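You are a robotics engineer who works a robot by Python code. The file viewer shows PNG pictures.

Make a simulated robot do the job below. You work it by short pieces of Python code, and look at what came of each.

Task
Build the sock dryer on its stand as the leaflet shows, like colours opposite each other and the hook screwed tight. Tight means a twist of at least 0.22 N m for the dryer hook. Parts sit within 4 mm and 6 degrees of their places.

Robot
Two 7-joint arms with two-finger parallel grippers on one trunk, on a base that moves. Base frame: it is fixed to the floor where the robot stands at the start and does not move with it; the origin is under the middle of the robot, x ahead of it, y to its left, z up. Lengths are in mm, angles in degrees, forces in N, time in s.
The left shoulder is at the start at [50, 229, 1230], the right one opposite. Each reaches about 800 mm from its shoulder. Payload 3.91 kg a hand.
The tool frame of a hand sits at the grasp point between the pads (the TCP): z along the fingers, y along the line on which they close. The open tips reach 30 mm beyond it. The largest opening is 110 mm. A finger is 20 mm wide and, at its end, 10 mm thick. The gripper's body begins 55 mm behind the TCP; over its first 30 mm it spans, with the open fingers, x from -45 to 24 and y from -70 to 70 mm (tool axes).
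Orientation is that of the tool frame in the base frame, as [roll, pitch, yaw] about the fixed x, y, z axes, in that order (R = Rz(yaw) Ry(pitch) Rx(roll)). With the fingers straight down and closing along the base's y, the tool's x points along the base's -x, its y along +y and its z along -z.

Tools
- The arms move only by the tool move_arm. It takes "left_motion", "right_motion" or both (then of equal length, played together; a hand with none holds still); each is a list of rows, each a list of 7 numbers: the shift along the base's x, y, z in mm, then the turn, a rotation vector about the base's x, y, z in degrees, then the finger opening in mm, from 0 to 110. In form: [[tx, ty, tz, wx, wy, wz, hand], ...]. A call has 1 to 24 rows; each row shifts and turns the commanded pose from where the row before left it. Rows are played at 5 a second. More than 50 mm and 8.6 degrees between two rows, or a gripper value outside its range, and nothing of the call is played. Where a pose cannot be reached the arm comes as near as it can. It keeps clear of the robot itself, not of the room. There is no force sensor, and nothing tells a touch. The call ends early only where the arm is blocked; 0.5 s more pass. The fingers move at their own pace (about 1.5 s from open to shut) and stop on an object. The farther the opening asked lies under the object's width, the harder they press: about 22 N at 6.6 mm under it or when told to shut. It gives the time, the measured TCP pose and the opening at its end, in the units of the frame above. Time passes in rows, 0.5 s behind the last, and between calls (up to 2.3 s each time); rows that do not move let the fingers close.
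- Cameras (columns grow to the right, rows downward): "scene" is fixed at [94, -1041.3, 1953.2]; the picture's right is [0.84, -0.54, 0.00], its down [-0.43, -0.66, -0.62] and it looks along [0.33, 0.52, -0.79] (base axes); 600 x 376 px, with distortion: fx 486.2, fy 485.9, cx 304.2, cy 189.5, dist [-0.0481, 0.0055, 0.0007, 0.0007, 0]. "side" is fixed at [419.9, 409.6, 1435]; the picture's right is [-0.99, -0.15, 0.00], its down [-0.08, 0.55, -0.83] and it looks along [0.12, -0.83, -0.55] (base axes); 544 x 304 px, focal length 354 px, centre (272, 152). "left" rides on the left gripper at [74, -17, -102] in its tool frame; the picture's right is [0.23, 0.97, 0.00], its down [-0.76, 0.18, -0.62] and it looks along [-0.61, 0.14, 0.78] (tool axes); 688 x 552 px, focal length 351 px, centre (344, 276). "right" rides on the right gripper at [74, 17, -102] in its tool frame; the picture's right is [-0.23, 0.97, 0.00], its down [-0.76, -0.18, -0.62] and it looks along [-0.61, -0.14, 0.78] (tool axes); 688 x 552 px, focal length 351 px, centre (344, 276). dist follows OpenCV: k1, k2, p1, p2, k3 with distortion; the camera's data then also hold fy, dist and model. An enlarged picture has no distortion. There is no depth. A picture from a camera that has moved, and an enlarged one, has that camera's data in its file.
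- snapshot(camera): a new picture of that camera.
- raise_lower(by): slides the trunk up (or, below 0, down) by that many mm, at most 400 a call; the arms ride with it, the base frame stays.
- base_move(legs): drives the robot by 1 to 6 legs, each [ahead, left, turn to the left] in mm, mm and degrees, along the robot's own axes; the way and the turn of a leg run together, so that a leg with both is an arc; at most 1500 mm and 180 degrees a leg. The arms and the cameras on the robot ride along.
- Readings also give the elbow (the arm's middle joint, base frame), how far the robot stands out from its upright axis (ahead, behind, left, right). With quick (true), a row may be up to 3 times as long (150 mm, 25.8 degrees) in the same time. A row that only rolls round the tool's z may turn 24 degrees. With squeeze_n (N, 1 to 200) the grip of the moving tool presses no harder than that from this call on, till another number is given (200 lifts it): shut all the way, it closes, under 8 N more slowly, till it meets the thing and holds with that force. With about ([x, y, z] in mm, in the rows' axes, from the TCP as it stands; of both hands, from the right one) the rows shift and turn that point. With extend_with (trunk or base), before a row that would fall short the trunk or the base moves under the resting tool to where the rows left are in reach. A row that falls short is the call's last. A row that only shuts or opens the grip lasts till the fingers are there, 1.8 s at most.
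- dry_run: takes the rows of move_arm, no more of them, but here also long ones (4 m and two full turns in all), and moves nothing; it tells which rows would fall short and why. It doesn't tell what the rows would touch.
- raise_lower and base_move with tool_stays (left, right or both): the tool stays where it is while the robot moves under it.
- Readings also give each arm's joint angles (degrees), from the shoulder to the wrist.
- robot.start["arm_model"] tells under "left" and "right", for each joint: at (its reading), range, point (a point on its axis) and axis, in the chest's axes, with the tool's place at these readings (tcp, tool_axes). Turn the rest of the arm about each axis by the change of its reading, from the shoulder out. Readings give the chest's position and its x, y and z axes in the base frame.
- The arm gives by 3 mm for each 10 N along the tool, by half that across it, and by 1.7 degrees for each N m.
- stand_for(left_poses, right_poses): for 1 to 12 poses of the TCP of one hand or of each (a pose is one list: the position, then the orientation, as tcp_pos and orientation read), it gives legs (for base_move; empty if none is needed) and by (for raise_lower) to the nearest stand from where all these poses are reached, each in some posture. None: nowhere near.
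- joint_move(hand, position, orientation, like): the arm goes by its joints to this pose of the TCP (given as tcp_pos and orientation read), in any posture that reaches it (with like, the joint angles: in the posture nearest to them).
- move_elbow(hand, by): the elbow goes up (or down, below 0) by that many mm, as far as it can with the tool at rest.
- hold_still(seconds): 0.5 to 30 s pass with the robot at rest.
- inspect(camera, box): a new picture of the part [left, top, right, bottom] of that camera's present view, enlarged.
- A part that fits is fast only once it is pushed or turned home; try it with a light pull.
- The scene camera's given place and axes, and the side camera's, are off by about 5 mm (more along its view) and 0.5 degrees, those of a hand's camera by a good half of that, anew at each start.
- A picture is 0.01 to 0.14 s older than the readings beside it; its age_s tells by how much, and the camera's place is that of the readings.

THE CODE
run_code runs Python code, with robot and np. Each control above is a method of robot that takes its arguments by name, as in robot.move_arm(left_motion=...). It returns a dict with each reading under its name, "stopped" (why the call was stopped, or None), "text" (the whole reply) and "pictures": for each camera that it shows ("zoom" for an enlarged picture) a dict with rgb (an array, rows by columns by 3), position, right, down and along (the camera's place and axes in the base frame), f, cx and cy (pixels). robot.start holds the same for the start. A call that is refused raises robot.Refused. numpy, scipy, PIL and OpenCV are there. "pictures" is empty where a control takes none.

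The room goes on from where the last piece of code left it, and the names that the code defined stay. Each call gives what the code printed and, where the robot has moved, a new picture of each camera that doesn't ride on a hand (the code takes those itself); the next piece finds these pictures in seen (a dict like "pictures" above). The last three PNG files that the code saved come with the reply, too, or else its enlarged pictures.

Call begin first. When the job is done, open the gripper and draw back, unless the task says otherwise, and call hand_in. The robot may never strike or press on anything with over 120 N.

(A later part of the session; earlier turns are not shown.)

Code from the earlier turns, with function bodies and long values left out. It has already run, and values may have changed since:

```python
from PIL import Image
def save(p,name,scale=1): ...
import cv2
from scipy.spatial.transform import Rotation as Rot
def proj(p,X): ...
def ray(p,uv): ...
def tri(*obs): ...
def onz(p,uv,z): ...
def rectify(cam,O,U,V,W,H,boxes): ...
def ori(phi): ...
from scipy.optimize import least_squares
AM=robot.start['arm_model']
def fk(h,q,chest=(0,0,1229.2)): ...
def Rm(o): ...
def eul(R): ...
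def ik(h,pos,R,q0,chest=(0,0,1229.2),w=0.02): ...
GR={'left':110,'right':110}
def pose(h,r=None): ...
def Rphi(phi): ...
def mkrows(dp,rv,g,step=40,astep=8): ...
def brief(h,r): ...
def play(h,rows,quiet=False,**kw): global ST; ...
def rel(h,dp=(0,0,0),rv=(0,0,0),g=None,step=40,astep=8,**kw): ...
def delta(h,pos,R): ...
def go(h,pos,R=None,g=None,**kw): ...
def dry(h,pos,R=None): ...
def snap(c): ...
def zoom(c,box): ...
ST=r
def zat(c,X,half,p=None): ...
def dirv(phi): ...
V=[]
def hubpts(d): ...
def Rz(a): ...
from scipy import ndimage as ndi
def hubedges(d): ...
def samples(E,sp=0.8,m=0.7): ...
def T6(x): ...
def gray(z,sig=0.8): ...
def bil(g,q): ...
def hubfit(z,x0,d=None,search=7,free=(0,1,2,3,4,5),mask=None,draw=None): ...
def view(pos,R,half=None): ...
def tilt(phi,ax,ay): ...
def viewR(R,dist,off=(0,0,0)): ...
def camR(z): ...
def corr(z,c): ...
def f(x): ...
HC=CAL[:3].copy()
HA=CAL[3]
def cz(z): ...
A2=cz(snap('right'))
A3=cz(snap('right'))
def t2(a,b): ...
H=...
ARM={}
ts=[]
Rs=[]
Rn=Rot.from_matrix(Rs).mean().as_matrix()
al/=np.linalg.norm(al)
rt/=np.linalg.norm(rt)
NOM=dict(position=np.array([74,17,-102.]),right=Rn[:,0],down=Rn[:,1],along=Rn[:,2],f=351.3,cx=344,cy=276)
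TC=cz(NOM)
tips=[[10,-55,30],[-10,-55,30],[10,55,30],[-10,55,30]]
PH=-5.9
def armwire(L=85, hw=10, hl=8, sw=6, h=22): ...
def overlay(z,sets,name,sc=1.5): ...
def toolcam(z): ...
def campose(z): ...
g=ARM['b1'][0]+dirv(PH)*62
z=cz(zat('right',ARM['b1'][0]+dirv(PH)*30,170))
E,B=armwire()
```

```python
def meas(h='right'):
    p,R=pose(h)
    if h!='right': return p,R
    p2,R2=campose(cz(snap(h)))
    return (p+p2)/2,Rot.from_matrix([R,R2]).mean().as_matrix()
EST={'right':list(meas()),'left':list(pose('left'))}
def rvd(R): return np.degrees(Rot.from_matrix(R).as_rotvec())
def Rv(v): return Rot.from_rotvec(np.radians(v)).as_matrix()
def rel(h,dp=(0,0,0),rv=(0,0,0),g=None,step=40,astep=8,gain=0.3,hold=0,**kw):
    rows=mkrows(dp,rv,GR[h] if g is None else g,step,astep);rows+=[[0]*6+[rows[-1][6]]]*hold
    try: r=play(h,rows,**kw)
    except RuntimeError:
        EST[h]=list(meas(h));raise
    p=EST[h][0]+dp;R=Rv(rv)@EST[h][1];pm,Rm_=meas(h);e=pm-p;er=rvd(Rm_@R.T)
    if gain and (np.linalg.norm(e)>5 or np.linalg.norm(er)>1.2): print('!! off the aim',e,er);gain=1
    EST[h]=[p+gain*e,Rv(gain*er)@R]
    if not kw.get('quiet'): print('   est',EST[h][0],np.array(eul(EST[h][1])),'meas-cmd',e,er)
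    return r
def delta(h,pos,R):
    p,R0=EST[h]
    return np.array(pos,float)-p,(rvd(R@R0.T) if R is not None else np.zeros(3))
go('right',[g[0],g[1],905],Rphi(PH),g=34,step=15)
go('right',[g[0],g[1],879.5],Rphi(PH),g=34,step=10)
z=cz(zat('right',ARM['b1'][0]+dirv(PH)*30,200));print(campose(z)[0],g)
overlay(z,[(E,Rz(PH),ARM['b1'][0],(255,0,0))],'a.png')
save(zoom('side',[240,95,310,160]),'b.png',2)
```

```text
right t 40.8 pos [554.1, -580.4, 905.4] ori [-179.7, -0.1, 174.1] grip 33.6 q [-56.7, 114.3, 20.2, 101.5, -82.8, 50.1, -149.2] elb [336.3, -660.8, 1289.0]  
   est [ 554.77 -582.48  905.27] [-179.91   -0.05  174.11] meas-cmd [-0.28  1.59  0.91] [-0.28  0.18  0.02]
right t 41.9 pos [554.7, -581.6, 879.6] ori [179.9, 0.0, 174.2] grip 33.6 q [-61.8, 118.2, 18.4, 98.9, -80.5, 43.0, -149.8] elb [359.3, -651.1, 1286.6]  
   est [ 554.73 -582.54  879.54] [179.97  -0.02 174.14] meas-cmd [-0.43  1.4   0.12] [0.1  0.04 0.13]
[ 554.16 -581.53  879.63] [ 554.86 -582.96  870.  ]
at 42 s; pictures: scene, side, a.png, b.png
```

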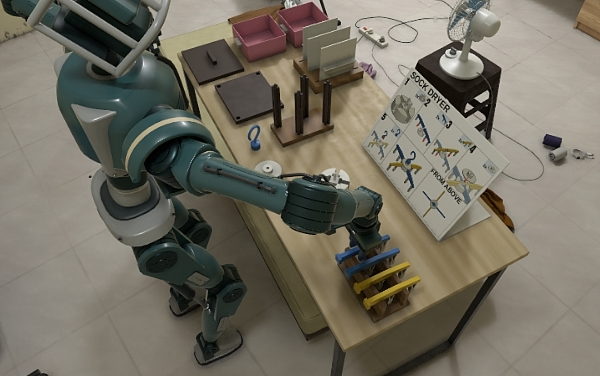

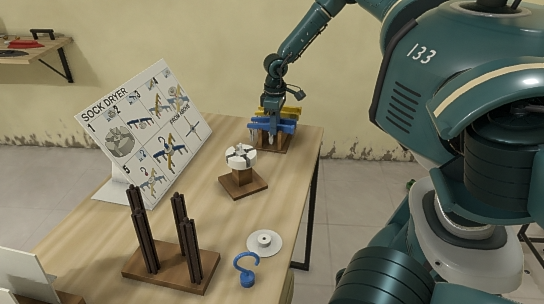

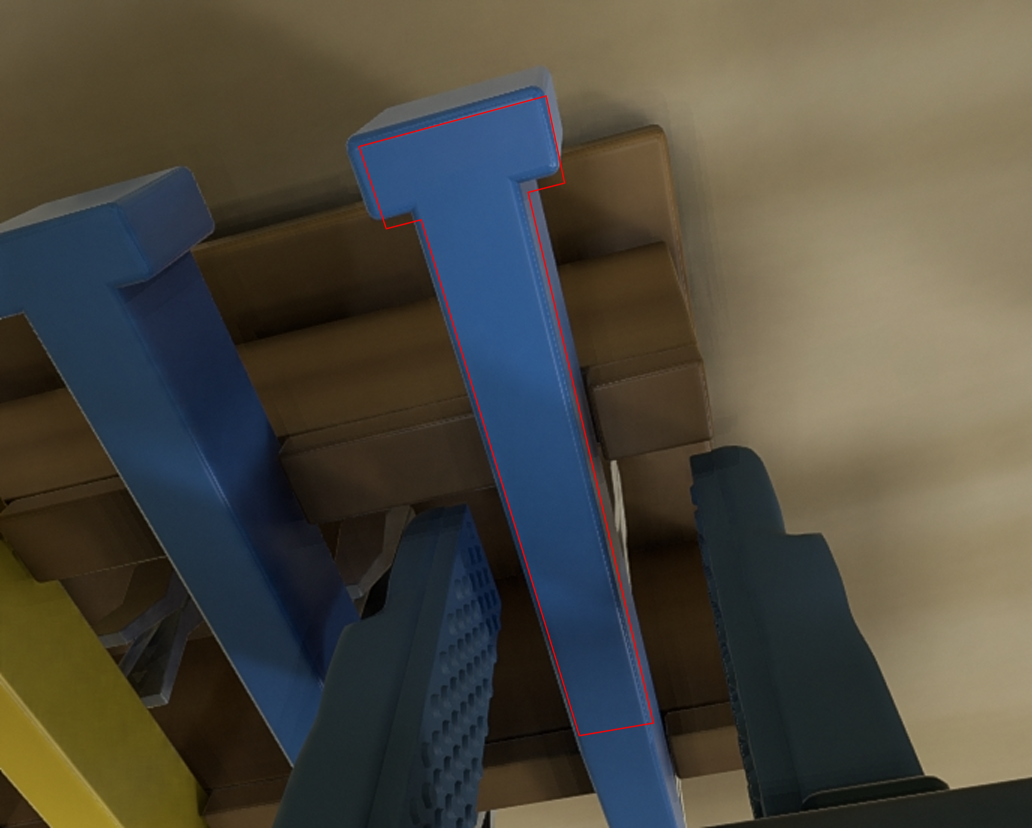

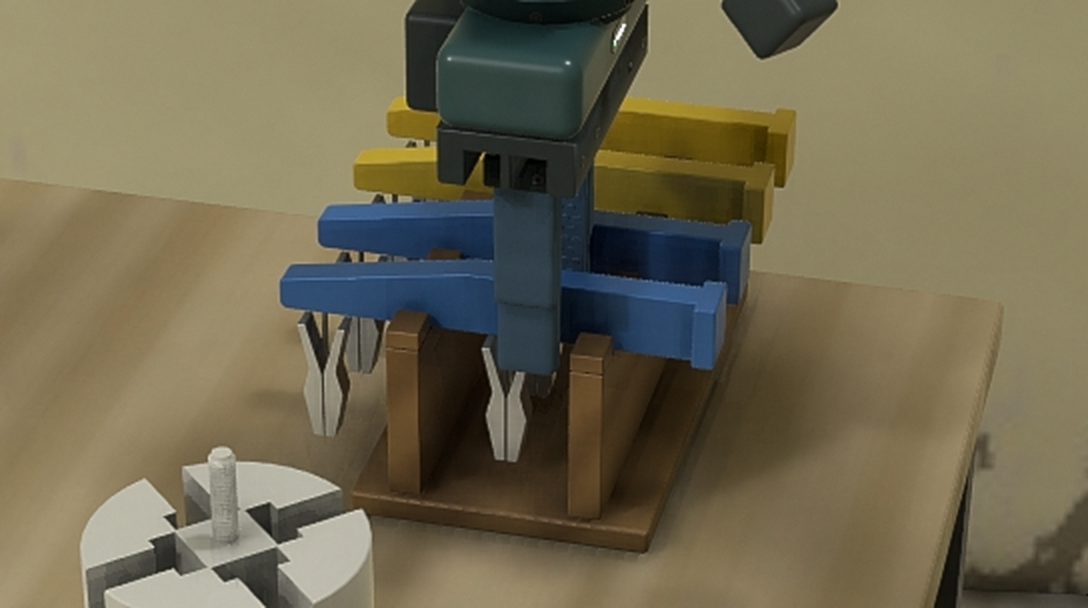

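```python
AD=dict(hw=10.,hl=8.,sw=6.,h=22.)
def colmap(z,col):
    a=ndi.gaussian_filter(z['rgb'].astype(float),(.7,.7,0));R_,G_,B_=a[...,0],a[...,1],a[...,2]
    if col=='b': return (B_-R_)/(a.sum(2)+60)*300
    return ((R_+G_)/2-B_*1.0)/(a.sum(2)+60)*300
def armsil(z,R,t,d,L):
    hw,hl,sw,h=d
    o=[(0,-hw),(hl,-hw),(hl,-sw),(L,-sw),(L,sw),(hl,sw),(hl,hw),(0,hw)]
    c=R.T@(z['position']-t);P=[];T=[];N=[]
    for i,ns in zip(range(8),(10,4,40,0,40,4,10,24)):
        if not ns: continue
        a=np.r_[o[i],0.];b=np.r_[o[(i+1)%8],0.];l=np.linalg.norm(b-a);tt=(b-a)/l;n=np.cross(tt,[0,0,1.])
        for u in np.linspace(1.3,l-1.3,ns):
            p=a+tt*u;v=c-p;sl=v@n/v[2]
            # rounded edge of radius 1
            nn=np.array([1,-sl])/np.hypot(1,sl)
            zc=-h+1 if sl>0 else -1
            P.append(p-n+n*nn[0]+[0,0,zc+nn[1]]);T.append(tt);N.append(n)
    return np.array(P),np.array(T),np.array(N)
def armmask(z,R,t,d,L=158):
    hw,hl,sw,h=d;m=np.zeros(z['rgb'].shape[:2],np.uint8)
    for (x0,x1,w) in ((0,hl,hw),(hl,L,sw)):
        q=proj(z,np.array([[x,y,zz] for x in (x0,x1) for y in (-w,w) for zz in (0,-h)])@R.T+t)
        cv2.fillConvexPoly(m,cv2.convexHull(np.round(q).astype(np.int32)),1)
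    return m>0
def armfit(z,R0,t0,col,L=55,free=(0,1,2,3,4,5),prior=(3,3,3,.4,1,1,.3,.3,.3,.5),draw=None,rngs=(20,10,5,3,2)):
    g=colmap(z,col);H,W=g.shape;x=np.r_[np.zeros(6),[AD[k] for k in('hw','hl','sw','h')]];xp=x.copy();free=list(free);prior=np.array(prior,float)
    def Rt(x): return R0@Rv(x[3:6]),t0+R0@x[:3]
    for rng in rngs:
        R,t=Rt(x);P,T,N=armsil(z,R,t,x[6:],L);q=proj(z,P@R.T+t);tq=proj(z,(P+T*.1)@R.T+t)-q;tq/=np.linalg.norm(tq,axis=1)[:,None]
        n=np.c_[-tq[:,1],tq[:,0]];n*=np.sign((n*(proj(z,(P+N*.1)@R.T+t)-q)).sum(1))[:,None]
        M=armmask(z,R,t,x[6:]);m=(q[:,0]>4)&(q[:,0]<W-4)&(q[:,1]>4)&(q[:,1]<H-4)&(bil(M.astype(float),q+5*n)<.5)
        ts=np.arange(-rng,rng+.01,.25);Q=q[:,None]+ts[None,:,None]*n[:,None]
        gr=bil(g,Q-n[:,None])-bil(g,Q+n[:,None]);i=gr.argmax(1);m&=(gr.max(1)>6)&(i>0)&(i<len(ts)-1);tgt=q+ts[i][:,None]*n
        def f(y):
            xx=x.copy();xx[free]=y;R,t=Rt(xx);P=armsil(z,R,t,xx[6:],L)[0]
            return np.r_[((proj(z,P[m]@R.T+t)-tgt[m])*n[m]).sum(1),((xx-xp)/prior)[free]*.7]
        s=least_squares(f,x[free],loss='soft_l1',f_scale=.5);x[free]=s.x
    R,t=Rt(x)
    if draw:
        im=cv2.resize(z['rgb'],None,fx=1.5,fy=1.5,interpolation=cv2.INTER_CUBIC)
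        for a,k in zip(proj(z,armsil(z,R,t,x[6:],L)[0]@R.T+t),m): cv2.circle(im,(int(a[0]*1.5+.75),int(a[1]*1.5+.75)),1,(255,0,0) if k else (0,255,0),-1)
        Image.fromarray(im).save(draw)
    return R,t,x,dict(n=int(m.sum()),rms=round(float(np.sqrt(np.mean(s.fun[:m.sum()]**2))),2))
R_AT=np.diag([-1.,1,-1])  # arm axes in the tool frame
zt=toolcam(z)
R,t,x,info=armfit(zt,R_AT,np.array([62,-2.,9.5]),'b',L=75,draw='a.png');print(t,x,info)
R,t,x,info=armfit(zt,R_AT,np.array([62,-2.,9.5]),'b',L=75,free=range(10));print(t,x,info)
```

```text
[61.98 -2.24 10.22] [ 0.02 -0.24 -0.72  1.15 -4.07  0.52 10.    8.    6.   22.  ] {'n': 95, 'rms': 0.49}
[60.4  -1.73  8.69] [ 1.6   0.27  0.81 -5.51  0.43 -0.34 10.52  6.27  6.03 21.97] {'n': 129, 'rms': 0.37}
at 42 s; pictures: a.png
```

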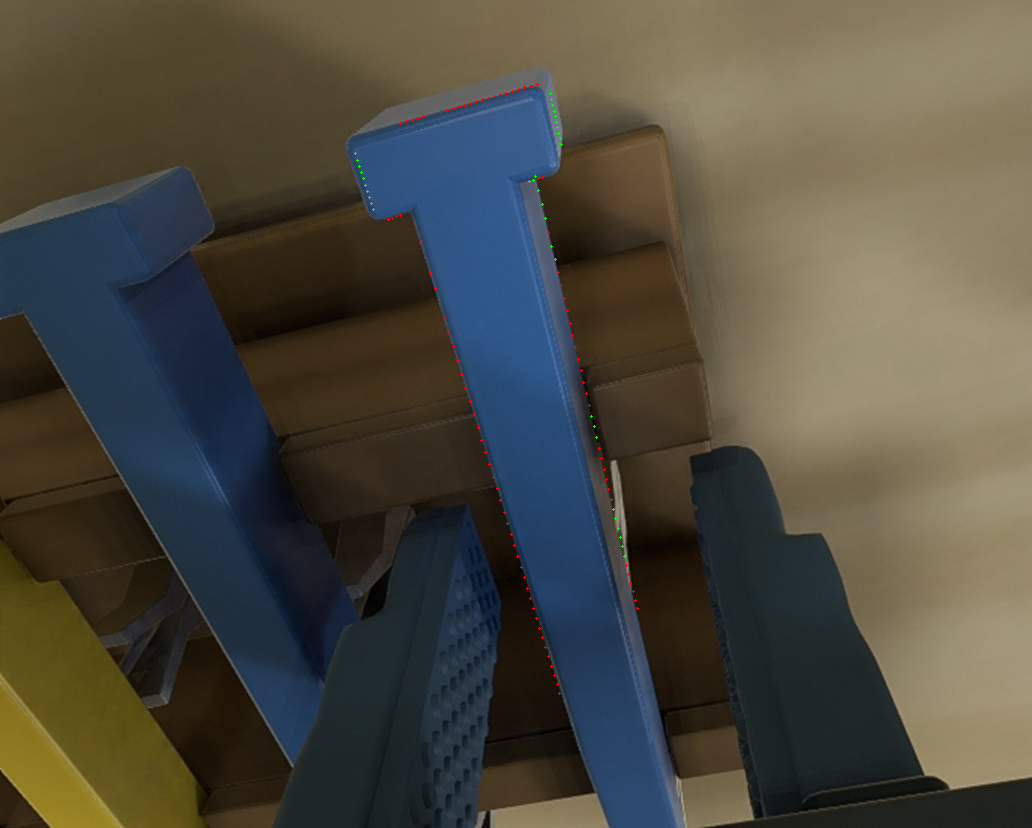

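```python
def rect(z,R,t,xr,yr,ppm=20,grid=5,lines=()):
    # plane z=0 of frame (R,t); picture: x down, y to the right
    xs=np.arange(xr[0],xr[1],1/ppm);ys=np.arange(yr[0],yr[1],1/ppm)
    X,Y=np.meshgrid(xs,ys,indexing='ij');P=np.c_[X.ravel(),Y.ravel(),np.zeros(X.size)]@R.T+t
    q=proj(z,P).reshape(len(xs),len(ys),2).astype(np.float32)
    im=cv2.remap(z['rgb'],q[...,0],q[...,1],cv2.INTER_CUBIC);raw=im.copy()
    if grid:
        for x in range(int(np.ceil(xr[0])),int(xr[1])):
            r=int(round((x-xr[0])*ppm));cv2.line(im,(0,r),(14 if x%grid==0 else 6,r),(255,255,255),1)
            if x%grid==0: cv2.putText(im,str(x),(16,r+4),0,.45,(255,255,255),1,cv2.LINE_AA)
        for y in range(int(np.ceil(yr[0])),int(yr[1])):
            c=int(round((y-yr[0])*ppm));cv2.line(im,(c,0),(c,14 if y%grid==0 else 6),(255,255,255),1)
            if y%grid==0: cv2.putText(im,str(y),(c-8,28),0,.45,(255,255,255),1,cv2.LINE_AA)
    for E,col in lines:
        for a,b in E:
            cv2.line(im,(int((a[1]-yr[0])*ppm*16),int((a[0]-xr[0])*ppm*16)),(int((b[1]-yr[0])*ppm*16),int((b[0]-xr[0])*ppm*16)),col,1,cv2.LINE_AA,4)
    return im
Image.fromarray(rect(zt,R_AT,np.array([62,0,10.3]),(-6,60),(-18,18),16)).save('a.png')
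```

```text
at 42 s; pictures: a.png
```

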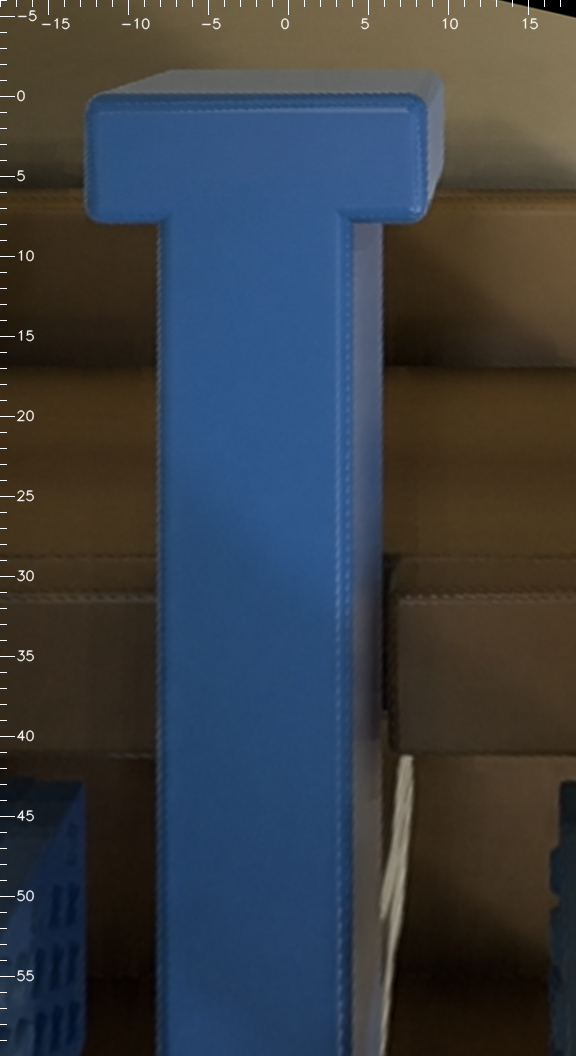

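```python
AD.update(hw=10.5)
E,B=armwire(hw=10.5,L=60)
def tool(v): return EST['right'][1]@np.array(v,float)
rel('right',tool([0,-2,0]))
rel('right',g=0)
z=cz(zat('right',ARM['b1'][0]+dirv(PH)*30,200))
a=rect(toolcam(z),R_AT,np.array([62,0,9.]),(-6,60),(-18,18),16)
rel('right',(0,0,15),step=5)
z=cz(zat('right',ARM['b1'][0]+dirv(PH)*30+[0,0,15],200))
b=rect(toolcam(z),R_AT,np.array([62,0,9.]),(-6,60),(-18,18),16)
Image.fromarray(np.hstack([a,b])).save('a.png')
save(zoom('side',[240,95,310,160]),'b.png',2)
```

```text
right t 42.6 pos [554.4, -585.0, 879.0] ori [179.9, 0.1, 174.2] grip 33.6 q [-61.8, 118.0, 18.4, 98.7, -80.4, 43.0, -150.2] elb [356.9, -650.2, 1288.0]  
   est [ 554.59 -584.39  879.21] [179.95   0.01 174.17] meas-cmd [ 0.23  0.46 -1.08] [ 0.06 -0.09  0.09]
right t 43.3 pos [554.4, -585.1, 879.0] ori [179.9, 0.1, 174.2] grip 11.2 q [-61.8, 118.0, 18.4, 98.7, -80.4, 43.0, -150.1] elb [356.9, -650.2, 1288.0]  
   est [ 554.64 -584.31  878.98] [179.94   0.03 174.19] meas-cmd [ 0.16  0.27 -0.75] [ 0.04 -0.06  0.06]
right t 44.3 pos [554.8, -584.5, 894.9] ori [179.9, 0.0, 174.2] grip 11.2 q [-58.1, 116.8, 17.5, 100.1, -80.4, 45.6, -150.5] elb [347.0, -655.2, 1290.9]  
   est [ 554.53 -584.31  894.24] [179.92   0.01 174.2 ] meas-cmd [-0.36  0.    0.85] [0.07 0.05 0.04]
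at 44 s; pictures: scene, side, a.png, b.png
```

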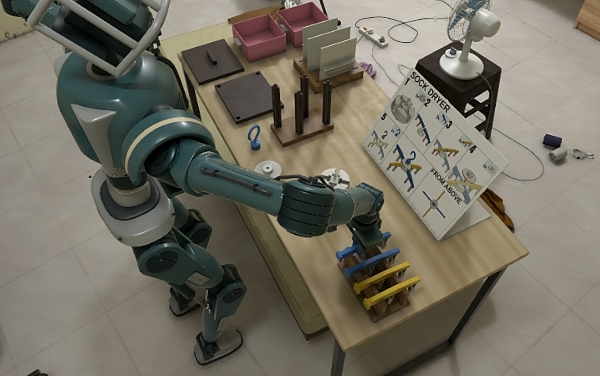

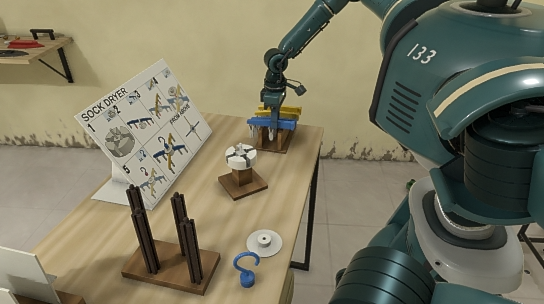

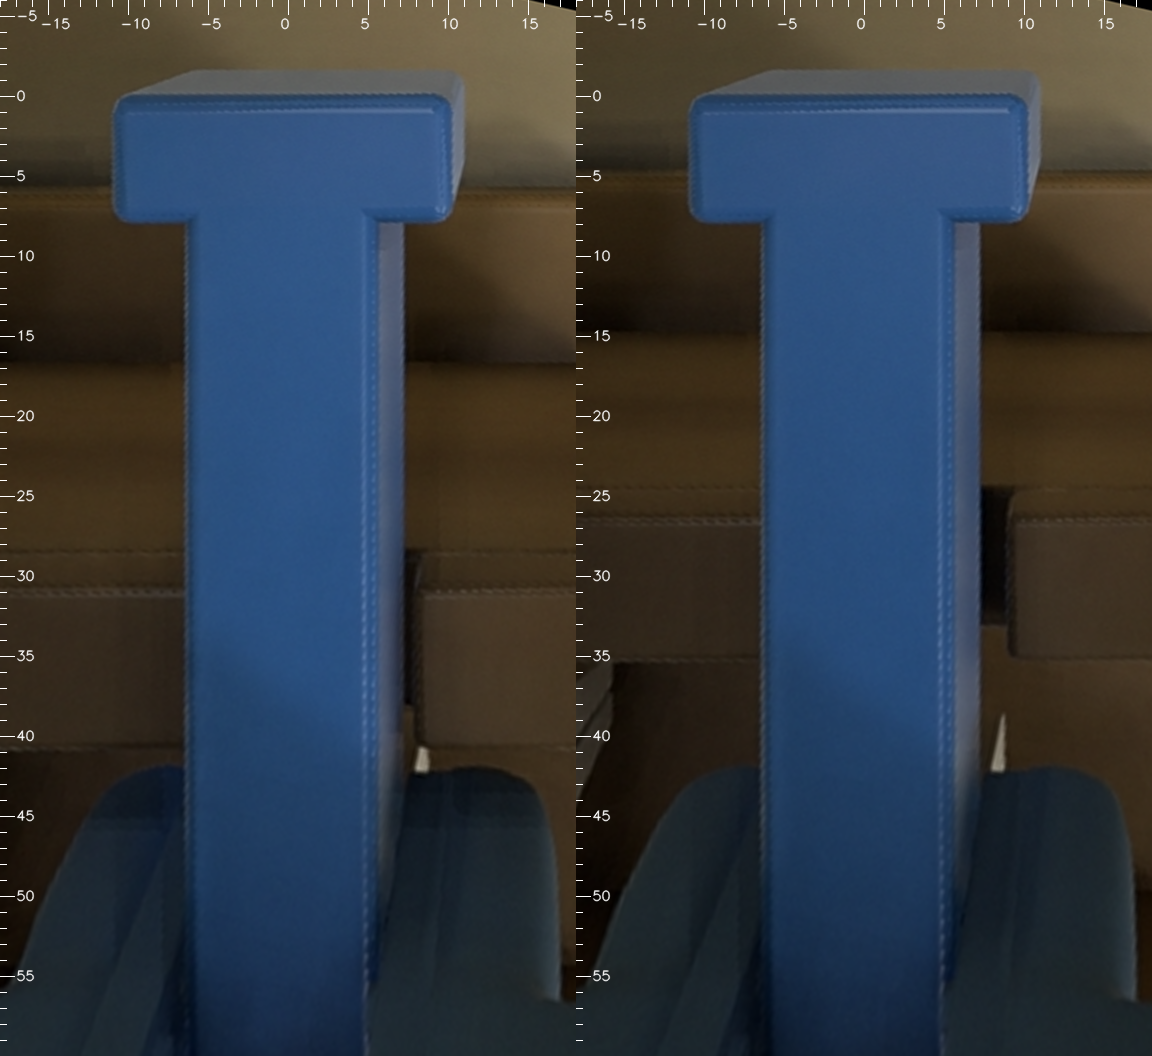

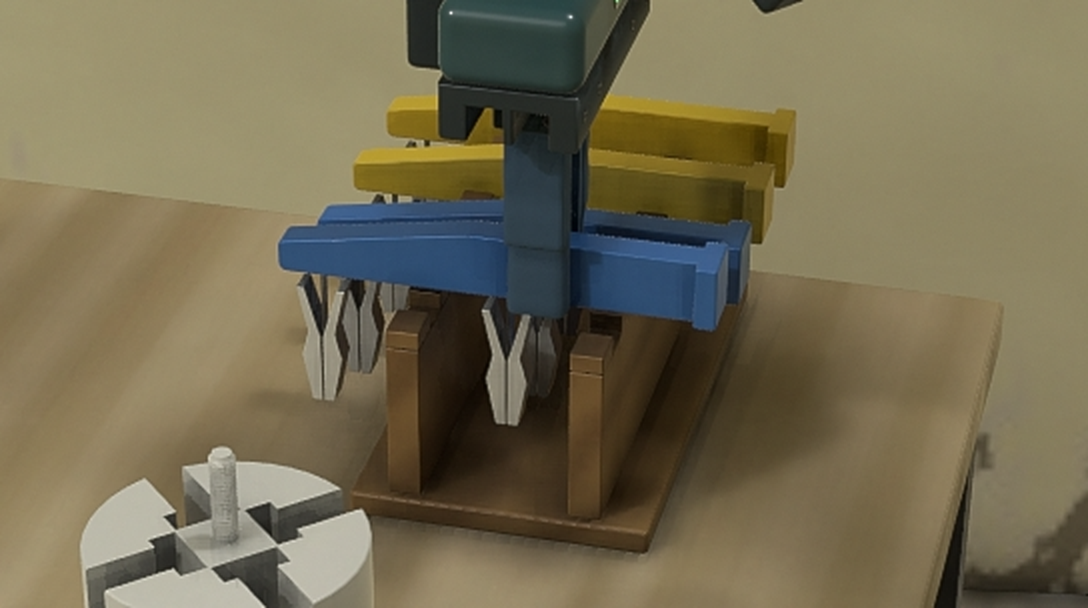

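```python
AT=np.array([62.05,-0.33,9.0])
def slot_tool(k,up,AT,hc=None,ha=None):
    hc=HC if hc is None else hc;ha=HA if ha is None else ha
    a=ha+90*k;R=Rphi(a);o=hc+dirv(a)*11.83+[0,0,up]
    return o-R@AT,R
def maskfor(zt,AT):
    M=armmask(zt,R_AT,AT,[10.5,8,6,22]).astype(np.uint8)
    q=proj(zt,[[x,y,zz] for x in(-12,12) for y in(-26,26) for zz in(-30,31)]);cv2.fillConvexPoly(M,cv2.convexHull(np.round(q).astype(np.int32)),1)
    return cv2.dilate(M,np.ones((15,15),np.uint8))==0
def align(k,AT,name='a.png',search=4):
    # hub pose in the tool frame, from the hand camera
    p0=cz(snap('right'));d=np.dot(HC-p0['position'],p0['along'])
    z=cz(zat('right',HC,min(200,351/d*70),p0));zt=toolcam(z)
    x,info,_=hubfit(z,list(HC)+[HA],search=search,mask=maskfor(zt,AT),draw=name)
    p,R=campose(z);Rh=T6(x)@Rz(90*k)
    o=Rh.T@(p+R@AT-x[:3])-[11.83,0,0];Ra=Rh.T@R@R_AT;rv=rvd(Ra)
    print('hub',x,info,'\n  head top vs slot (radial,tang,up)',o,'turn',rv)
    return o,rv,z,x
rel('right',(0,0,110),step=25)
P,R=slot_tool(0,100,AT);go('right',P,R,step=30)
P,R=slot_tool(0,40,AT);go('right',P,R,step=20)
o,rv,z,x=align(0,AT)
```

```text
right t 45.8 pos [555.1, -583.0, 1004.8] ori [179.9, 0.0, 174.2] grip 11.2 q [-32.7, 111.2, 12.5, 106.4, -77.6, 64.6, -152.3] elb [292.1, -668.6, 1318.9]  
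   est [ 554.78 -583.8  1004.39] [179.91   0.01 174.19] meas-cmd [0.84 1.72 0.51] [ 0.01 -0.01 -0.02]
right t 47.6 pos [669.3, -433.1, 1004.4] ori [-179.8, -0.3, 128.7] grip 11.2 q [-58.3, 143.6, 33.2, 90.3, -59.6, 57.2, -97.0] elb [441.4, -557.0, 1345.4]  
   est [ 668.5  -434.48 1002.54] [-179.95   -0.08  129.06] meas-cmd [0.68 1.49 2.24] [ 0.11  0.3  -0.51]
right t 48.7 pos [669.0, -434.1, 941.7] ori [179.9, 0.2, 129.4] grip 11.2 q [-66.2, 145.7, 31.7, 88.0, -62.4, 49.7, -96.5] elb [463.9, -544.2, 1319.7]  
   est [ 668.45 -434.67  941.68] [179.99   0.06 129.27] meas-cmd [ 0.52  0.88 -0.62] [-0.14 -0.16  0.19]
hub [ 621.6  -377.91  891.75  -50.88   -1.79   -1.06] {'n': 89, 'tot': 444, 'rms': 0.16} 
  head top vs slot (radial,tang,up) [ 0.77  0.25 39.38] turn [0.27 1.85 0.28]
at 49 s; pictures: scene, side, a.png
```

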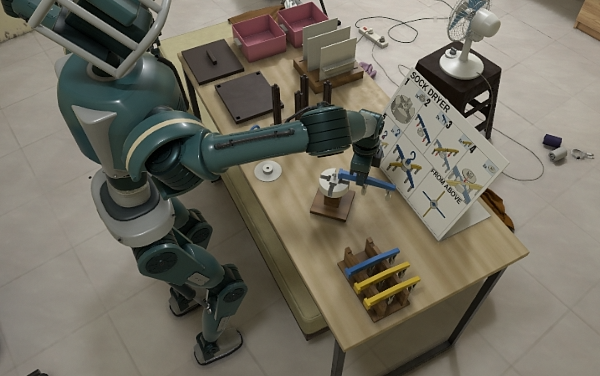

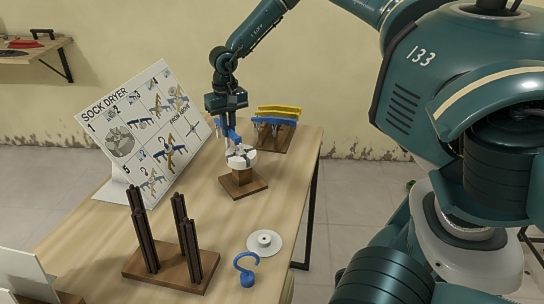

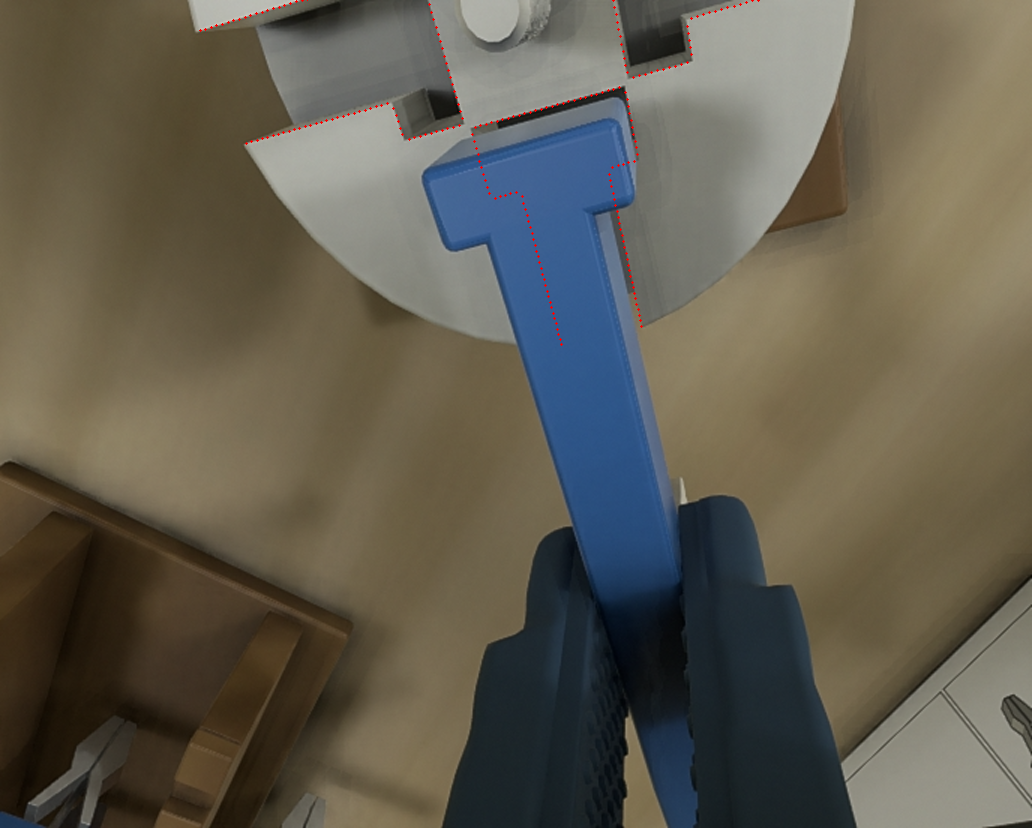

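```python
def align(k,AT,name='a.png',search=3,xy=None):
    p0=cz(snap('right'))
    z=cz(zat('right',HC+dirv(HA+90*k)*15,170,p0));zt=toolcam(z)
    # use the filtered orientation of the tool
    p,R=campose(z);R=EST['right'][1];Rc=R@camR(TC);z['right'],z['down'],z['along']=Rc.T;z['position']=p+R@TC['position']
    x,info,_=hubfit(z,list(HC)+[HA],search=search,free=(0,1,2,3),mask=maskfor(zt,AT),draw=name)
    Rh=T6(x)@Rz(90*k)
    o=Rh.T@(p+R@AT-x[:3])-[11.83,0,0];Ra=Rh.T@R@R_AT;rv=rvd(Ra)
    print('hub',x[:4],info,'\n  head top vs slot (radial,tang,up)',o,'turn',rv)
    return o,rv,z,x
def fix(k,o,rv,AT,up,**kw):
    Rh=Rz(HA+90*k);dR=Rv(Rh@-rv);a=EST['right'][1]@AT
    dp=Rh@(np.array([0,0,up])-o)+a-dR@a
    rel('right',dp,Rh@-rv,**kw)
o,rv,z,x=align(0,AT)
fix(0,o,rv,AT,26,step=5,gain=0.2)
o,rv,z,x=align(0,AT)
save(zoom('side',[200,110,270,180]),'b.png',2)
```

```text
hub [ 621.7  -377.68  892.14  -51.  ] {'n': 94, 'tot': 444, 'rms': 0.17} 
  head top vs slot (radial,tang,up) [-0.56  0.4  39.57] turn [ 0.01 -0.06  0.27]
right t 49.5 pos [666.9, -435.6, 933.3] ori [179.7, 0.0, 129.1] grip 11.2 q [-66.7, 146.1, 30.3, 88.1, -61.7, 47.6, -96.5] elb [460.2, -545.9, 1319.1]  
!! off the aim [-1.72 -0.21  5.39] [ 0.26 -0.25  0.04]
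   est [ 666.56 -435.76  933.43] [179.64  -0.04 129.04] meas-cmd [-1.72 -0.21  5.39] [ 0.26 -0.25  0.04]
hub [ 620.93 -378.59  893.    -50.67] {'n': 120, 'tot': 444, 'rms': 0.28} 
  head top vs slot (radial,tang,up) [-0.84 -1.27 31.61] turn [ 0.36  0.04 -0.3 ]
at 50 s; pictures: scene, side, a.png, b.png
```

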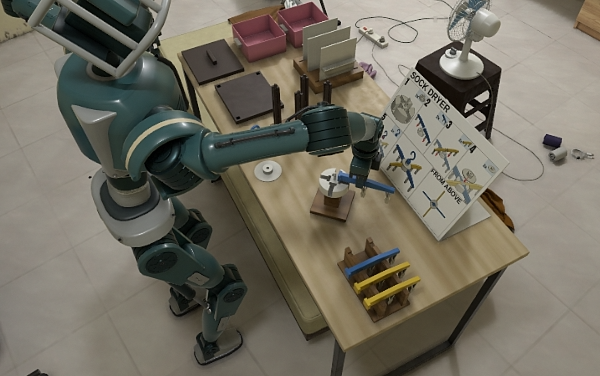

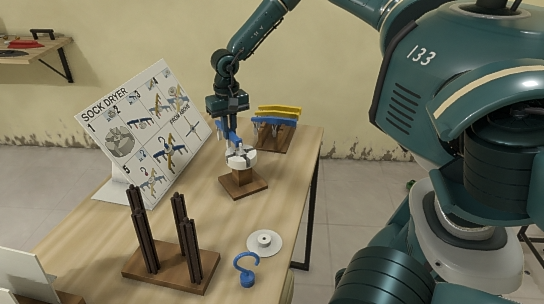

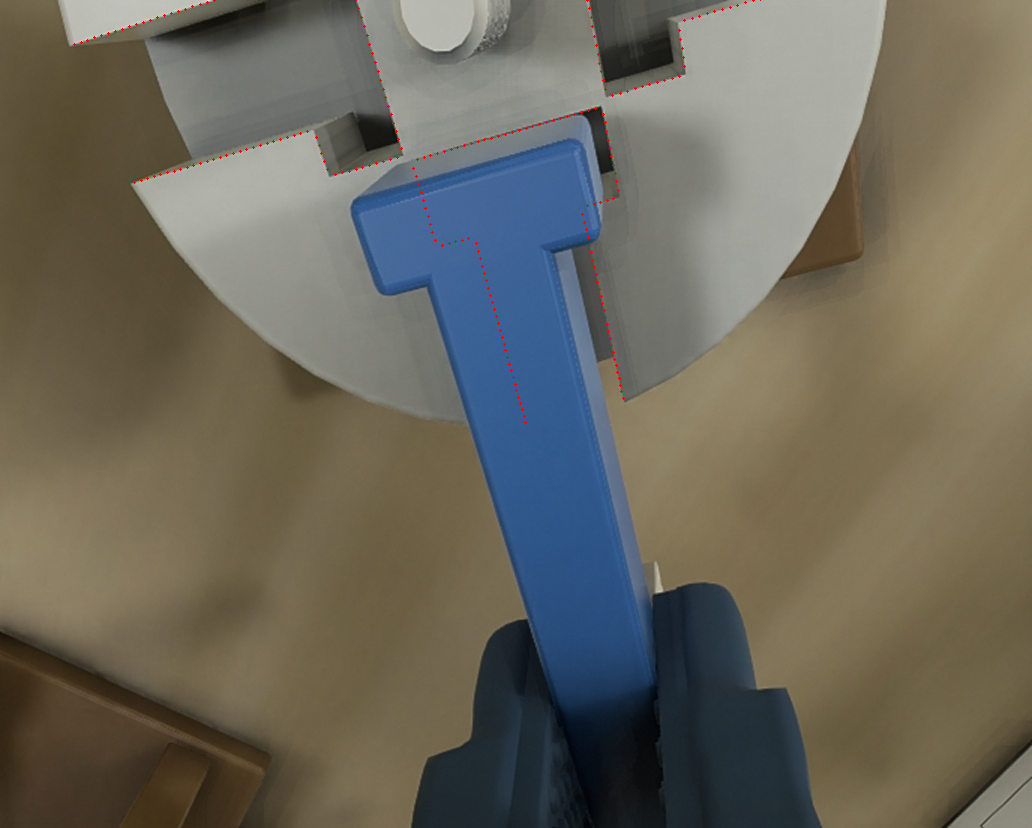

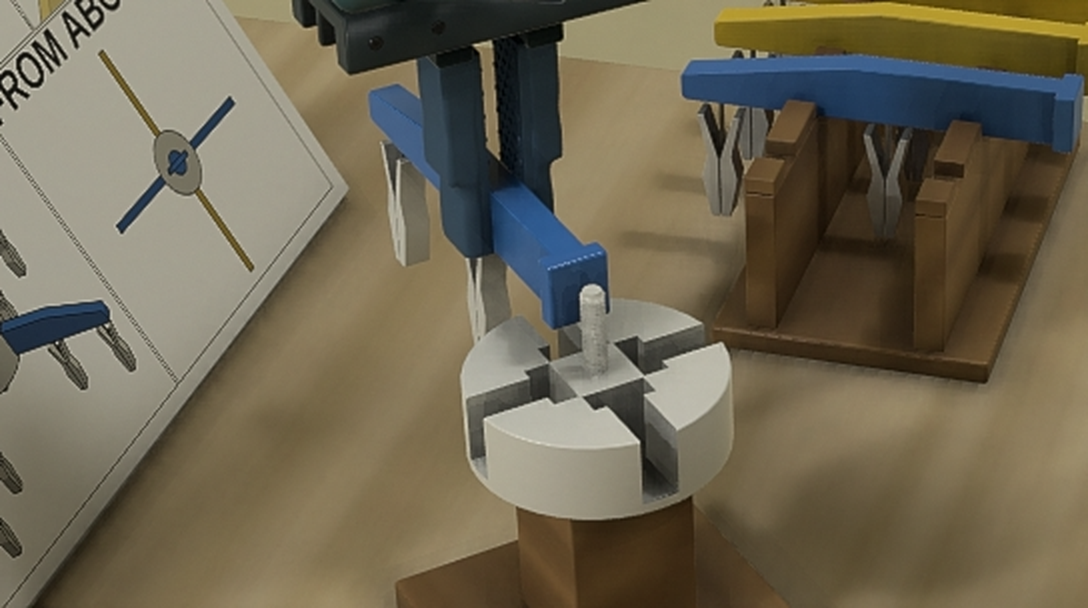

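```python
print(ST['text'])
rel('right',(0,0,50),step=15)
def family(pos,R,ch=None,h='right'):
    ch=np.array(ST['chest position']) if ch is None else ch
    rg=np.array(AM[h]['range']);q=np.array(ST[h+'_joint angles']);out=[]
    for ez in range(1340,960,-40):
        ez=ez+ch[2]-1230
        def f(q):
            p,Rq,pts=fk(h,q,ch)
            return np.r_[p-pos,Rot.from_matrix(Rq@R.T).as_rotvec()*300,pts[3][2]-ez]
        s=least_squares(f,q);
        if s.cost<1:
            q=s.x;print('  ',ez,np.round(q),'margin',round(float(np.minimum(q-rg[:,0],rg[:,1]-q).min())),np.round(fk(h,q,ch)[2][3]))
for k in (0,1,-1,-2):
    P,R=slot_tool(k,0,AT);print(k,P);family(P,R)
```

```text
clock: 49.5
left_tcp_pos: [368.0, 260.4, 1026.2]
left_orientation: [-179.9, 0.0, 179.8]
left_grip_width: 110.0
left_joint angles: [74.8, 119.2, -83.0, 141.8, -90.3, 80.3, -156.9]
left_elbow: [88.7, 356.3, 1265.3]
right_tcp_pos: [666.9, -435.6, 933.3]
right_orientation: [179.7, 0.0, 129.1]
right_grip_width: 11.2
right_joint angles: [-66.7, 146.1, 30.3, 88.1, -61.7, 47.6, -96.5]
right_elbow: [460.2, -545.9, 1319.1]
right hand out of reach, approached as far as the arm can: row 3 (row 3: joint 1, 2 at its end (1 is at the shoulder); short by 5.0 mm and 0.0 degrees)
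right joints allow a turn about the tool's z of: [270.0, -70.0]
trunk travel left (down, up): [-450.0, 53.0]
robot x, y, heading: [163.6, -149.8, -0.1]
stands out: [560.0, 295.0, 569.0, 466.0]
chest position: [165.6, -151.2, 1230.1]
chest axes: [[1.0, -0.0015, 0.0], [0.0015, 1.0, 0.0002], [0.0, -0.0002, 1.0]]
right t 50.7 pos [665.4, -435.2, 983.2] ori [179.7, 0.0, 129.1] grip 11.2 q [-60.1, 143.5, 32.1, 91.0, -61.2, 54.1, -96.6] elb [446.7, -554.3, 1340.6]  
   est [ 666.24 -435.86  983.38] [179.66  -0.03 129.05] meas-cmd [-1.06 -0.34 -0.16] [-0.09  0.04  0.04]
0 [ 668.29 -434.93  901.87]
   1338.4 [ -65.  166.    6.   85.  -22.   31. -121.] margin -19 [ 497. -453. 1338.]
   1298.4 [-71. 148.  30.  85. -62.  45. -97.] margin -5 [ 475. -537. 1298.]
   1258.4 [-80. 139.  47.  85. -77.  55. -92.] margin -14 [ 459. -572. 1258.]
   1218.4 [-90. 134.  65.  85. -88.  65. -90.] margin -24 [ 444. -590. 1218.]
   1178.4 [-103.  132.   84.   85.  -97.   74.  -91.] margin -37 [ 431. -598. 1178.]
   1138.4 [-115.  132.  102.   85. -106.   82.  -92.] margin -49 [ 419. -597. 1138.]
   1098.4 [-127.  135.  120.   85. -115.   90.  -96.] margin -61 [ 408. -586. 1098.]
   1058.4 [-136.  141.  137.   85. -126.   99. -100.] margin -70 [ 399. -564. 1058.]
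   1018.4000000000001 [-144.  150.  154.   85. -139.  107. -108.] margin -78 [ 392. -527. 1018.]
   978.4000000000001 [-149.  168.  177.   85. -167.  116. -127.] margin -83 [ 390. -441.  978.]
1 [ 678.37 -330.93  901.87]
   1338.4 [ -66.  185.    2.   83.   -0.   31. -213.] margin -41 [ 505. -349. 1338.]
   1298.4 [ -72.  210.  -29.   83.   58.   45. -250.] margin -78 [ 482. -235. 1298.]
   1258.4 [ -80.  219.  -47.   83.   75.   55. -256.] margin -84 [ 466. -198. 1258.]
   1218.4 [ -90.  224.  -65.   83.   87.   65. -257.] margin -85 [ 452. -178. 1218.]
   1178.4 [-102.  226.  -83.   83.   97.   74. -257.] margin -85 [ 440. -170. 1178.]
   1138.4 [-114.  226. -102.   83.  106.   82. -255.] margin -83 [ 428. -171. 1138.]
   1098.4 [-125.  223. -119.   83.  115.   90. -252.] margin -80 [ 417. -182. 1098.]
   1058.4 [-135.  217. -137.   83.  126.   99. -247.] margin -75 [ 408. -204. 1058.]
   1018.4000000000001 [-142.  208. -154.   83.  141.  107. -239.] margin -76 [ 400. -244. 1018.]
   978.4000000000001 [-147.  183. -185.   83.  180.  116. -213.] margin -81 [ 401. -360.  979.]
-1 [ 564.3  -424.86  901.87]
   1338.4 [-61. 145.  19. 111. -79.  34.  15.] margin 2 [ 449. -553. 1338.]
   1298.4 [-67. 134.  32. 111. -89.  46.  17.] margin -1 [ 428. -596. 1298.]
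   1258.4 [-77. 126.  47. 111. -95.  57.  17.] margin -11 [ 409. -621. 1258.]
   1218.4 [ -90.  121.   64.  111. -100.   66.   16.] margin -24 [ 392. -636. 1218.]
   1178.4 [-107.  119.   84.  111. -105.   74.   14.] margin -41 [ 375. -642. 1178.]
   1138.4 [-124.  119.  105.  111. -110.   82.   11.] margin -58 [ 360. -640. 1138.]
   1098.4 [-139.  123.  124.  111. -116.   90.    7.] margin -73 [ 345. -631. 1098.]
   1058.4 [-150.  129.  140.  111. -122.   98.    3.] margin -84 [ 332. -612. 1058.]
   1018.4000000000001 [-158.  137.  152.  111. -130.  107.   -3.] margin -92 [ 320. -584. 1018.]
   978.4000000000001 [-164.  148.  164.  111. -142.  115.  -13.] margin -98 [ 310. -538.  978.]
-2 [ 574.37 -320.86  901.87]
   1338.4 [-65. 161.  27. 109. -75.  34. 118.] margin -14 [ 492. -472. 1338.]
   1298.4 [-72. 151.  39. 109. -86.  46. 122.] margin -6 [ 484. -520. 1298.]
   1258.4 [-81. 144.  52. 109. -93.  57. 122.] margin -15 [ 474. -550. 1258.]
   1218.4 [-90. 139.  64. 109. -99.  66. 121.] margin -24 [ 462. -569. 1218.]
   1178.4 [-101.  136.   78.  109. -104.   74.  119.] margin -35 [ 448. -580. 1178.]
   1138.4 [-113.  136.   92.  109. -110.   82.  116.] margin -47 [ 434. -582. 1138.]
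   1098.4 [-124.  137.  107.  109. -116.   90.  113.] margin -58 [ 418. -577. 1098.]
   1058.4 [-135.  141.  120.  109. -122.   98.  108.] margin -69 [ 400. -563. 1058.]
   1018.4000000000001 [-145.  147.  134.  109. -131.  107.  102.] margin -79 [ 381. -539. 1018.]
   978.4000000000001 [-154.  156.  147.  109. -143.  115.   92.] margin -88 [ 359. -497.  978.]
at 51 s; pictures: scene, side
```

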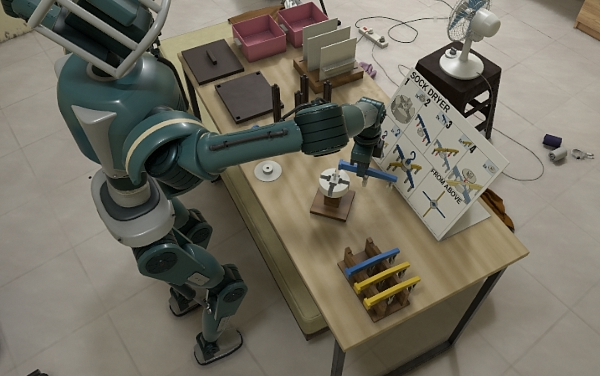

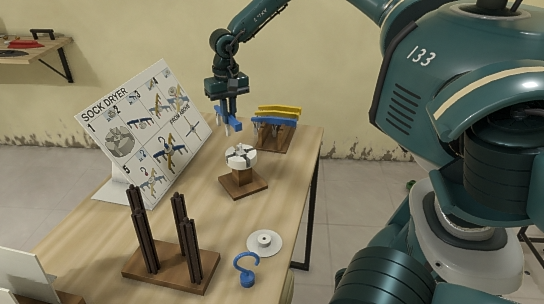

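```python
rel('right',(0,0,60),step=30)
go('right',(500,-620,1050),Rphi(-50))
r=robot.move_elbow(hand='right',by=-150);ST=r;brief('right',r)
```

```text
right t 51.6 pos [666.9, -435.6, 1044.8] ori [179.7, 0.0, 129.1] grip 11.2 q [-53.8, 141.7, 34.8, 91.5, -59.4, 62.0, -97.5] elb [428.8, -562.2, 1367.3]  
   est [ 666.26 -435.89 1043.67] [179.69  -0.02 129.05] meas-cmd [ 0.07 -0.09  0.96] [-0.09  0.04  0.02]
right t 53.6 pos [498.7, -621.4, 1048.6] ori [-179.8, 0.0, 130.3] grip 11.2 q [13.5, 106.7, -24.4, 112.6, -78.5, 74.7, -114.8] elb [213.2, -679.3, 1316.3]  
   est [ 499.54 -620.44 1049.56] [-179.95   -0.01  130.09] meas-cmd [-1.55 -1.46 -1.47] [-0.09  0.16  0.3 ]
right t 57.4 pos [499.1, -621.5, 1049.7] ori [-179.8, 0.0, 130.3] grip 11.2 q [119.1, 95.6, -114.0, 112.4, -90.7, 95.8, -112.9] elb [205.5, -689.6, 1214.0]
at 57 s; pictures: scene, side
```

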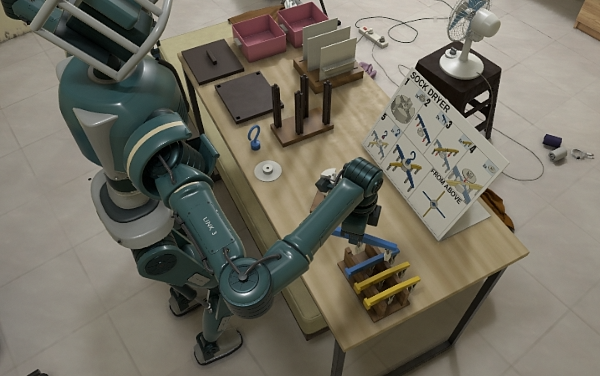

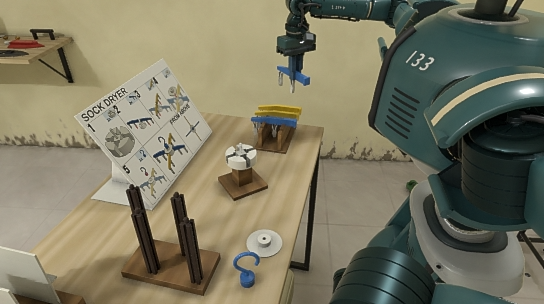

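```python
P,R=slot_tool(0,110,AT);go('right',P,R,step=30)
def fam2(pos,R,ch,ezs=(1220,1170,1120,1070),q7=-100):
    rg=np.array(AM['right']['range'])
    for ez in ezs:
        def f(q):
            p,Rq,pts=fk('right',q,ch)
            return np.r_[p-pos,Rot.from_matrix(Rq@R.T).as_rotvec()*300,pts[3][2]-ez]
        s=least_squares(f,[70,48,-80,90,-100,80,q7]);q=s.x
        if s.cost<1: print('  ',ez,np.round(q),'margin',round(float(np.minimum(q-rg[:,0],rg[:,1]-q).min())),np.round(fk('right',q,ch)[2][3]))
for ch in ([165,-151,1230],[165,-231,1230]):
  print('chest',ch)
  for k,q7 in ((0,-90),(1,-170),(-1,10),(-2,110)):
    P,R=slot_tool(k,0,AT);print(k,P);fam2(P,R,np.array(ch),(1170,1090),q7)
  print('y2');fam2(ARM['y2'][0]+dirv(PH)*62+[0,0,9],Rphi(PH),np.array(ch),(1170,1090),-170)
  print('y1');fam2(ARM['y1'][0]+dirv(PH)*62+[0,0,9],Rphi(PH),np.array(ch),(1170,1090),-170)
```

```text
right t 59.7 pos [670.5, -435.9, 1010.3] ori [-179.7, -0.1, 129.1] grip 11.2 q [103.8, 48.5, -115.1, 89.8, -80.5, 75.8, -91.0] elb [428.6, -601.0, 1273.7]  
   est [ 669.08 -435.38 1011.49] [-179.92   -0.02  129.17] meas-cmd [ 2.62 -1.52 -1.26] [-0.12  0.26 -0.13]
chest [165, -151, 1230]
0 [ 668.29 -434.93  901.87]
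   1170 [ 74.  48. -92.  85. -99.  76. -91.] margin 39 [ 428. -598. 1170.]
   1090 [  51.   43.  -56.   85. -118.   92.  -97.] margin 23 [ 406. -581. 1090.]
1 [ 678.37 -330.93  901.87]
   1170 [  77.   34.  -96.   82.  -99.   75. -170.] margin 2 [ 475. -538. 1170.]
   1090 [  57.   32.  -65.   82. -118.   92. -175.] margin -3 [ 450. -527. 1090.]
-1 [ 564.3  -424.86  901.87]
   1170 [  69.   61.  -91.  111. -107.   76.   13.] margin 33 [ 371. -642. 1170.]
   1090 [  38.   56.  -52.  111. -117.   92.    6.] margin 23 [ 342. -627. 1090.]
-2 [ 574.37 -320.86  901.87]
   1170 [  76.   44.  -99.  108. -106.   76.  118.] margin 36 [ 445. -580. 1170.]
   1090 [  53.   42.  -70.  108. -117.   92.  112.] margin 23 [ 413. -574. 1090.]
y2
   1170 [  26.   79.  -45.   78.  -97.   71. -178.] margin -6 [ 261. -681. 1170.]
   1090 [   5.   63.   -3.   78. -117.   88. -183.] margin -11 [ 249. -655. 1090.]
y1
   1170 [  28.   79.  -47.   86.  -99.   71. -169.] margin 3 [ 263. -681. 1170.]
   1090 [   5.   63.   -6.   86. -117.   88. -174.] margin -2 [ 247. -655. 1090.]
chest [165, -231, 1230]
0 [ 668.29 -434.93  901.87]
   1170 [  77.   39.  -96.   86. -100.   76.  -81.] margin 39 [ 462. -639. 1170.]
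   1090 [  56.   36.  -64.   86. -117.   92.  -86.] margin 23 [ 437. -627. 1090.]
1 [ 678.37 -330.93  901.87]
   1170 [  79.   23.  -98.   78.  -98.   75. -163.] margin 9 [ 502. -562. 1170.]
   1090 [  60.   21.  -69.   78. -119.   92. -168.] margin 4 [ 476. -553. 1090.]
-1 [ 564.3  -424.86  901.87]
   1170 [  75.   49.  -98.  111. -107.   76.   26.] margin 33 [ 426. -680. 1170.]
   1090 [  50.   47.  -67.  111. -117.   92.   20.] margin 23 [ 394. -672. 1090.]
-2 [ 574.37 -320.86  901.87]
   1170 [  78.   30. -101.  103. -104.   76.  127.] margin 39 [ 487. -598. 1170.]
   1090 [  59.   30.  -78.  103. -117.   92.  121.] margin 23 [ 456. -597. 1090.]
y2
   1170 [  27.   79.  -47.   93. -102.   71. -162.] margin 10 [ 261. -761. 1170.]
   1090 [   3.   63.   -7.   93. -117.   88. -168.] margin 4 [ 242. -736. 1090.]
y1
   1170 [  38.   77.  -60.   99. -104.   71. -153.] margin 19 [ 275. -759. 1170.]
   1090 [   7.   63.  -15.   99. -117.   88. -159.] margin 13 [ 252. -735. 1090.]
at 60 s; pictures: scene, side
```

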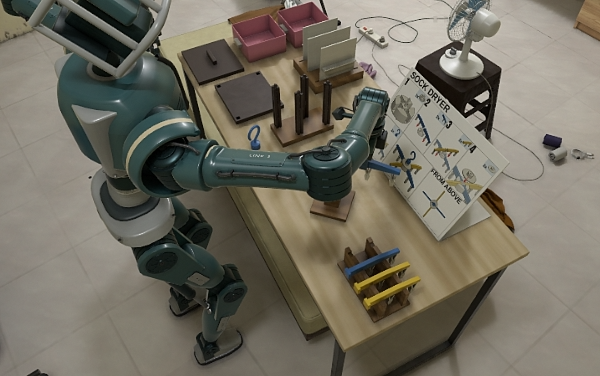

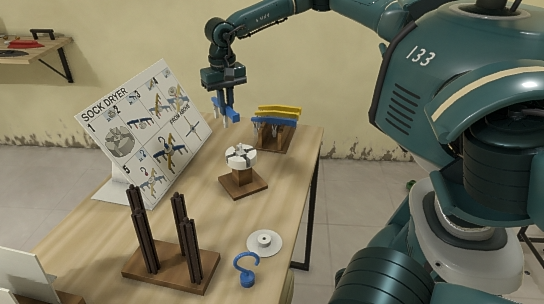

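```python
def play(h,rows,quiet=False,**kw):
    global ST
    for i in range(0,len(rows),24):
        r=robot.move_arm(**{h+'_motion':[[float(x) for x in a] for a in rows[i:i+24]]},**kw);ST=r
        GR[h]=rows[i:i+24][-1][6]
        short=[l for l in r['text'].split('\n') if 'out of reach' in l or 'short by' in l or 'blocked' in l]
        if r['stopped'] or short: brief(h,r);print(short or r['text']);raise RuntimeError('stopped')
    if not quiet: brief(h,r)
    return r
P,R=slot_tool(0,40,AT);go('right',P,R,step=15)
o,rv,z,x=align(0,AT)
fix(0,o,rv,AT,27,step=4,gain=0.2,hold=1)
o,rv,z,x=align(0,AT)
b=rect(toolcam(z),R_AT,AT,(-12,40),(-18,18),16,lines=[(E,(255,0,0))]);Image.fromarray(b).save('c.png')
save(zoom('side',[200,110,270,180]),'b.png',2)
```

```text
right t 61.2 pos [667.8, -433.3, 943.2] ori [179.8, 0.2, 129.2] grip 11.2 q [98.2, 46.8, -119.2, 88.9, -83.7, 66.9, -89.7] elb [440.8, -593.1, 1245.9]  
   est [ 668.14 -434.65  942.23] [179.95   0.07 129.19] meas-cmd [-0.53  0.92  1.22] [-0.06 -0.27 -0.06]
hub [ 622.   -377.71  895.14  -50.76] {'n': 116, 'tot': 444, 'rms': 0.16} 
  head top vs slot (radial,tang,up) [-0.79 -0.91 38.75] turn [ 0.05 -0.07 -0.05]
right t 62.0 pos [667.9, -434.2, 931.5] ori [179.9, 0.2, 129.2] grip 11.2 q [96.7, 46.3, -119.4, 87.9, -84.2, 65.7, -90.0] elb [440.0, -592.0, 1246.2]  
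   est [ 669.1  -434.59  930.62] [179.97   0.04 129.23] meas-cmd [-1.47  0.36  1.07] [-0.05 -0.22 -0.02]
hub [ 621.16 -377.84  892.7   -50.71] {'n': 91, 'tot': 444, 'rms': 0.17} 
  head top vs slot (radial,tang,up) [-0.47  0.13 29.72] turn [ 0.03 -0.04 -0.06]
at 62 s; pictures: scene, side, a.png, c.png, b.png
```

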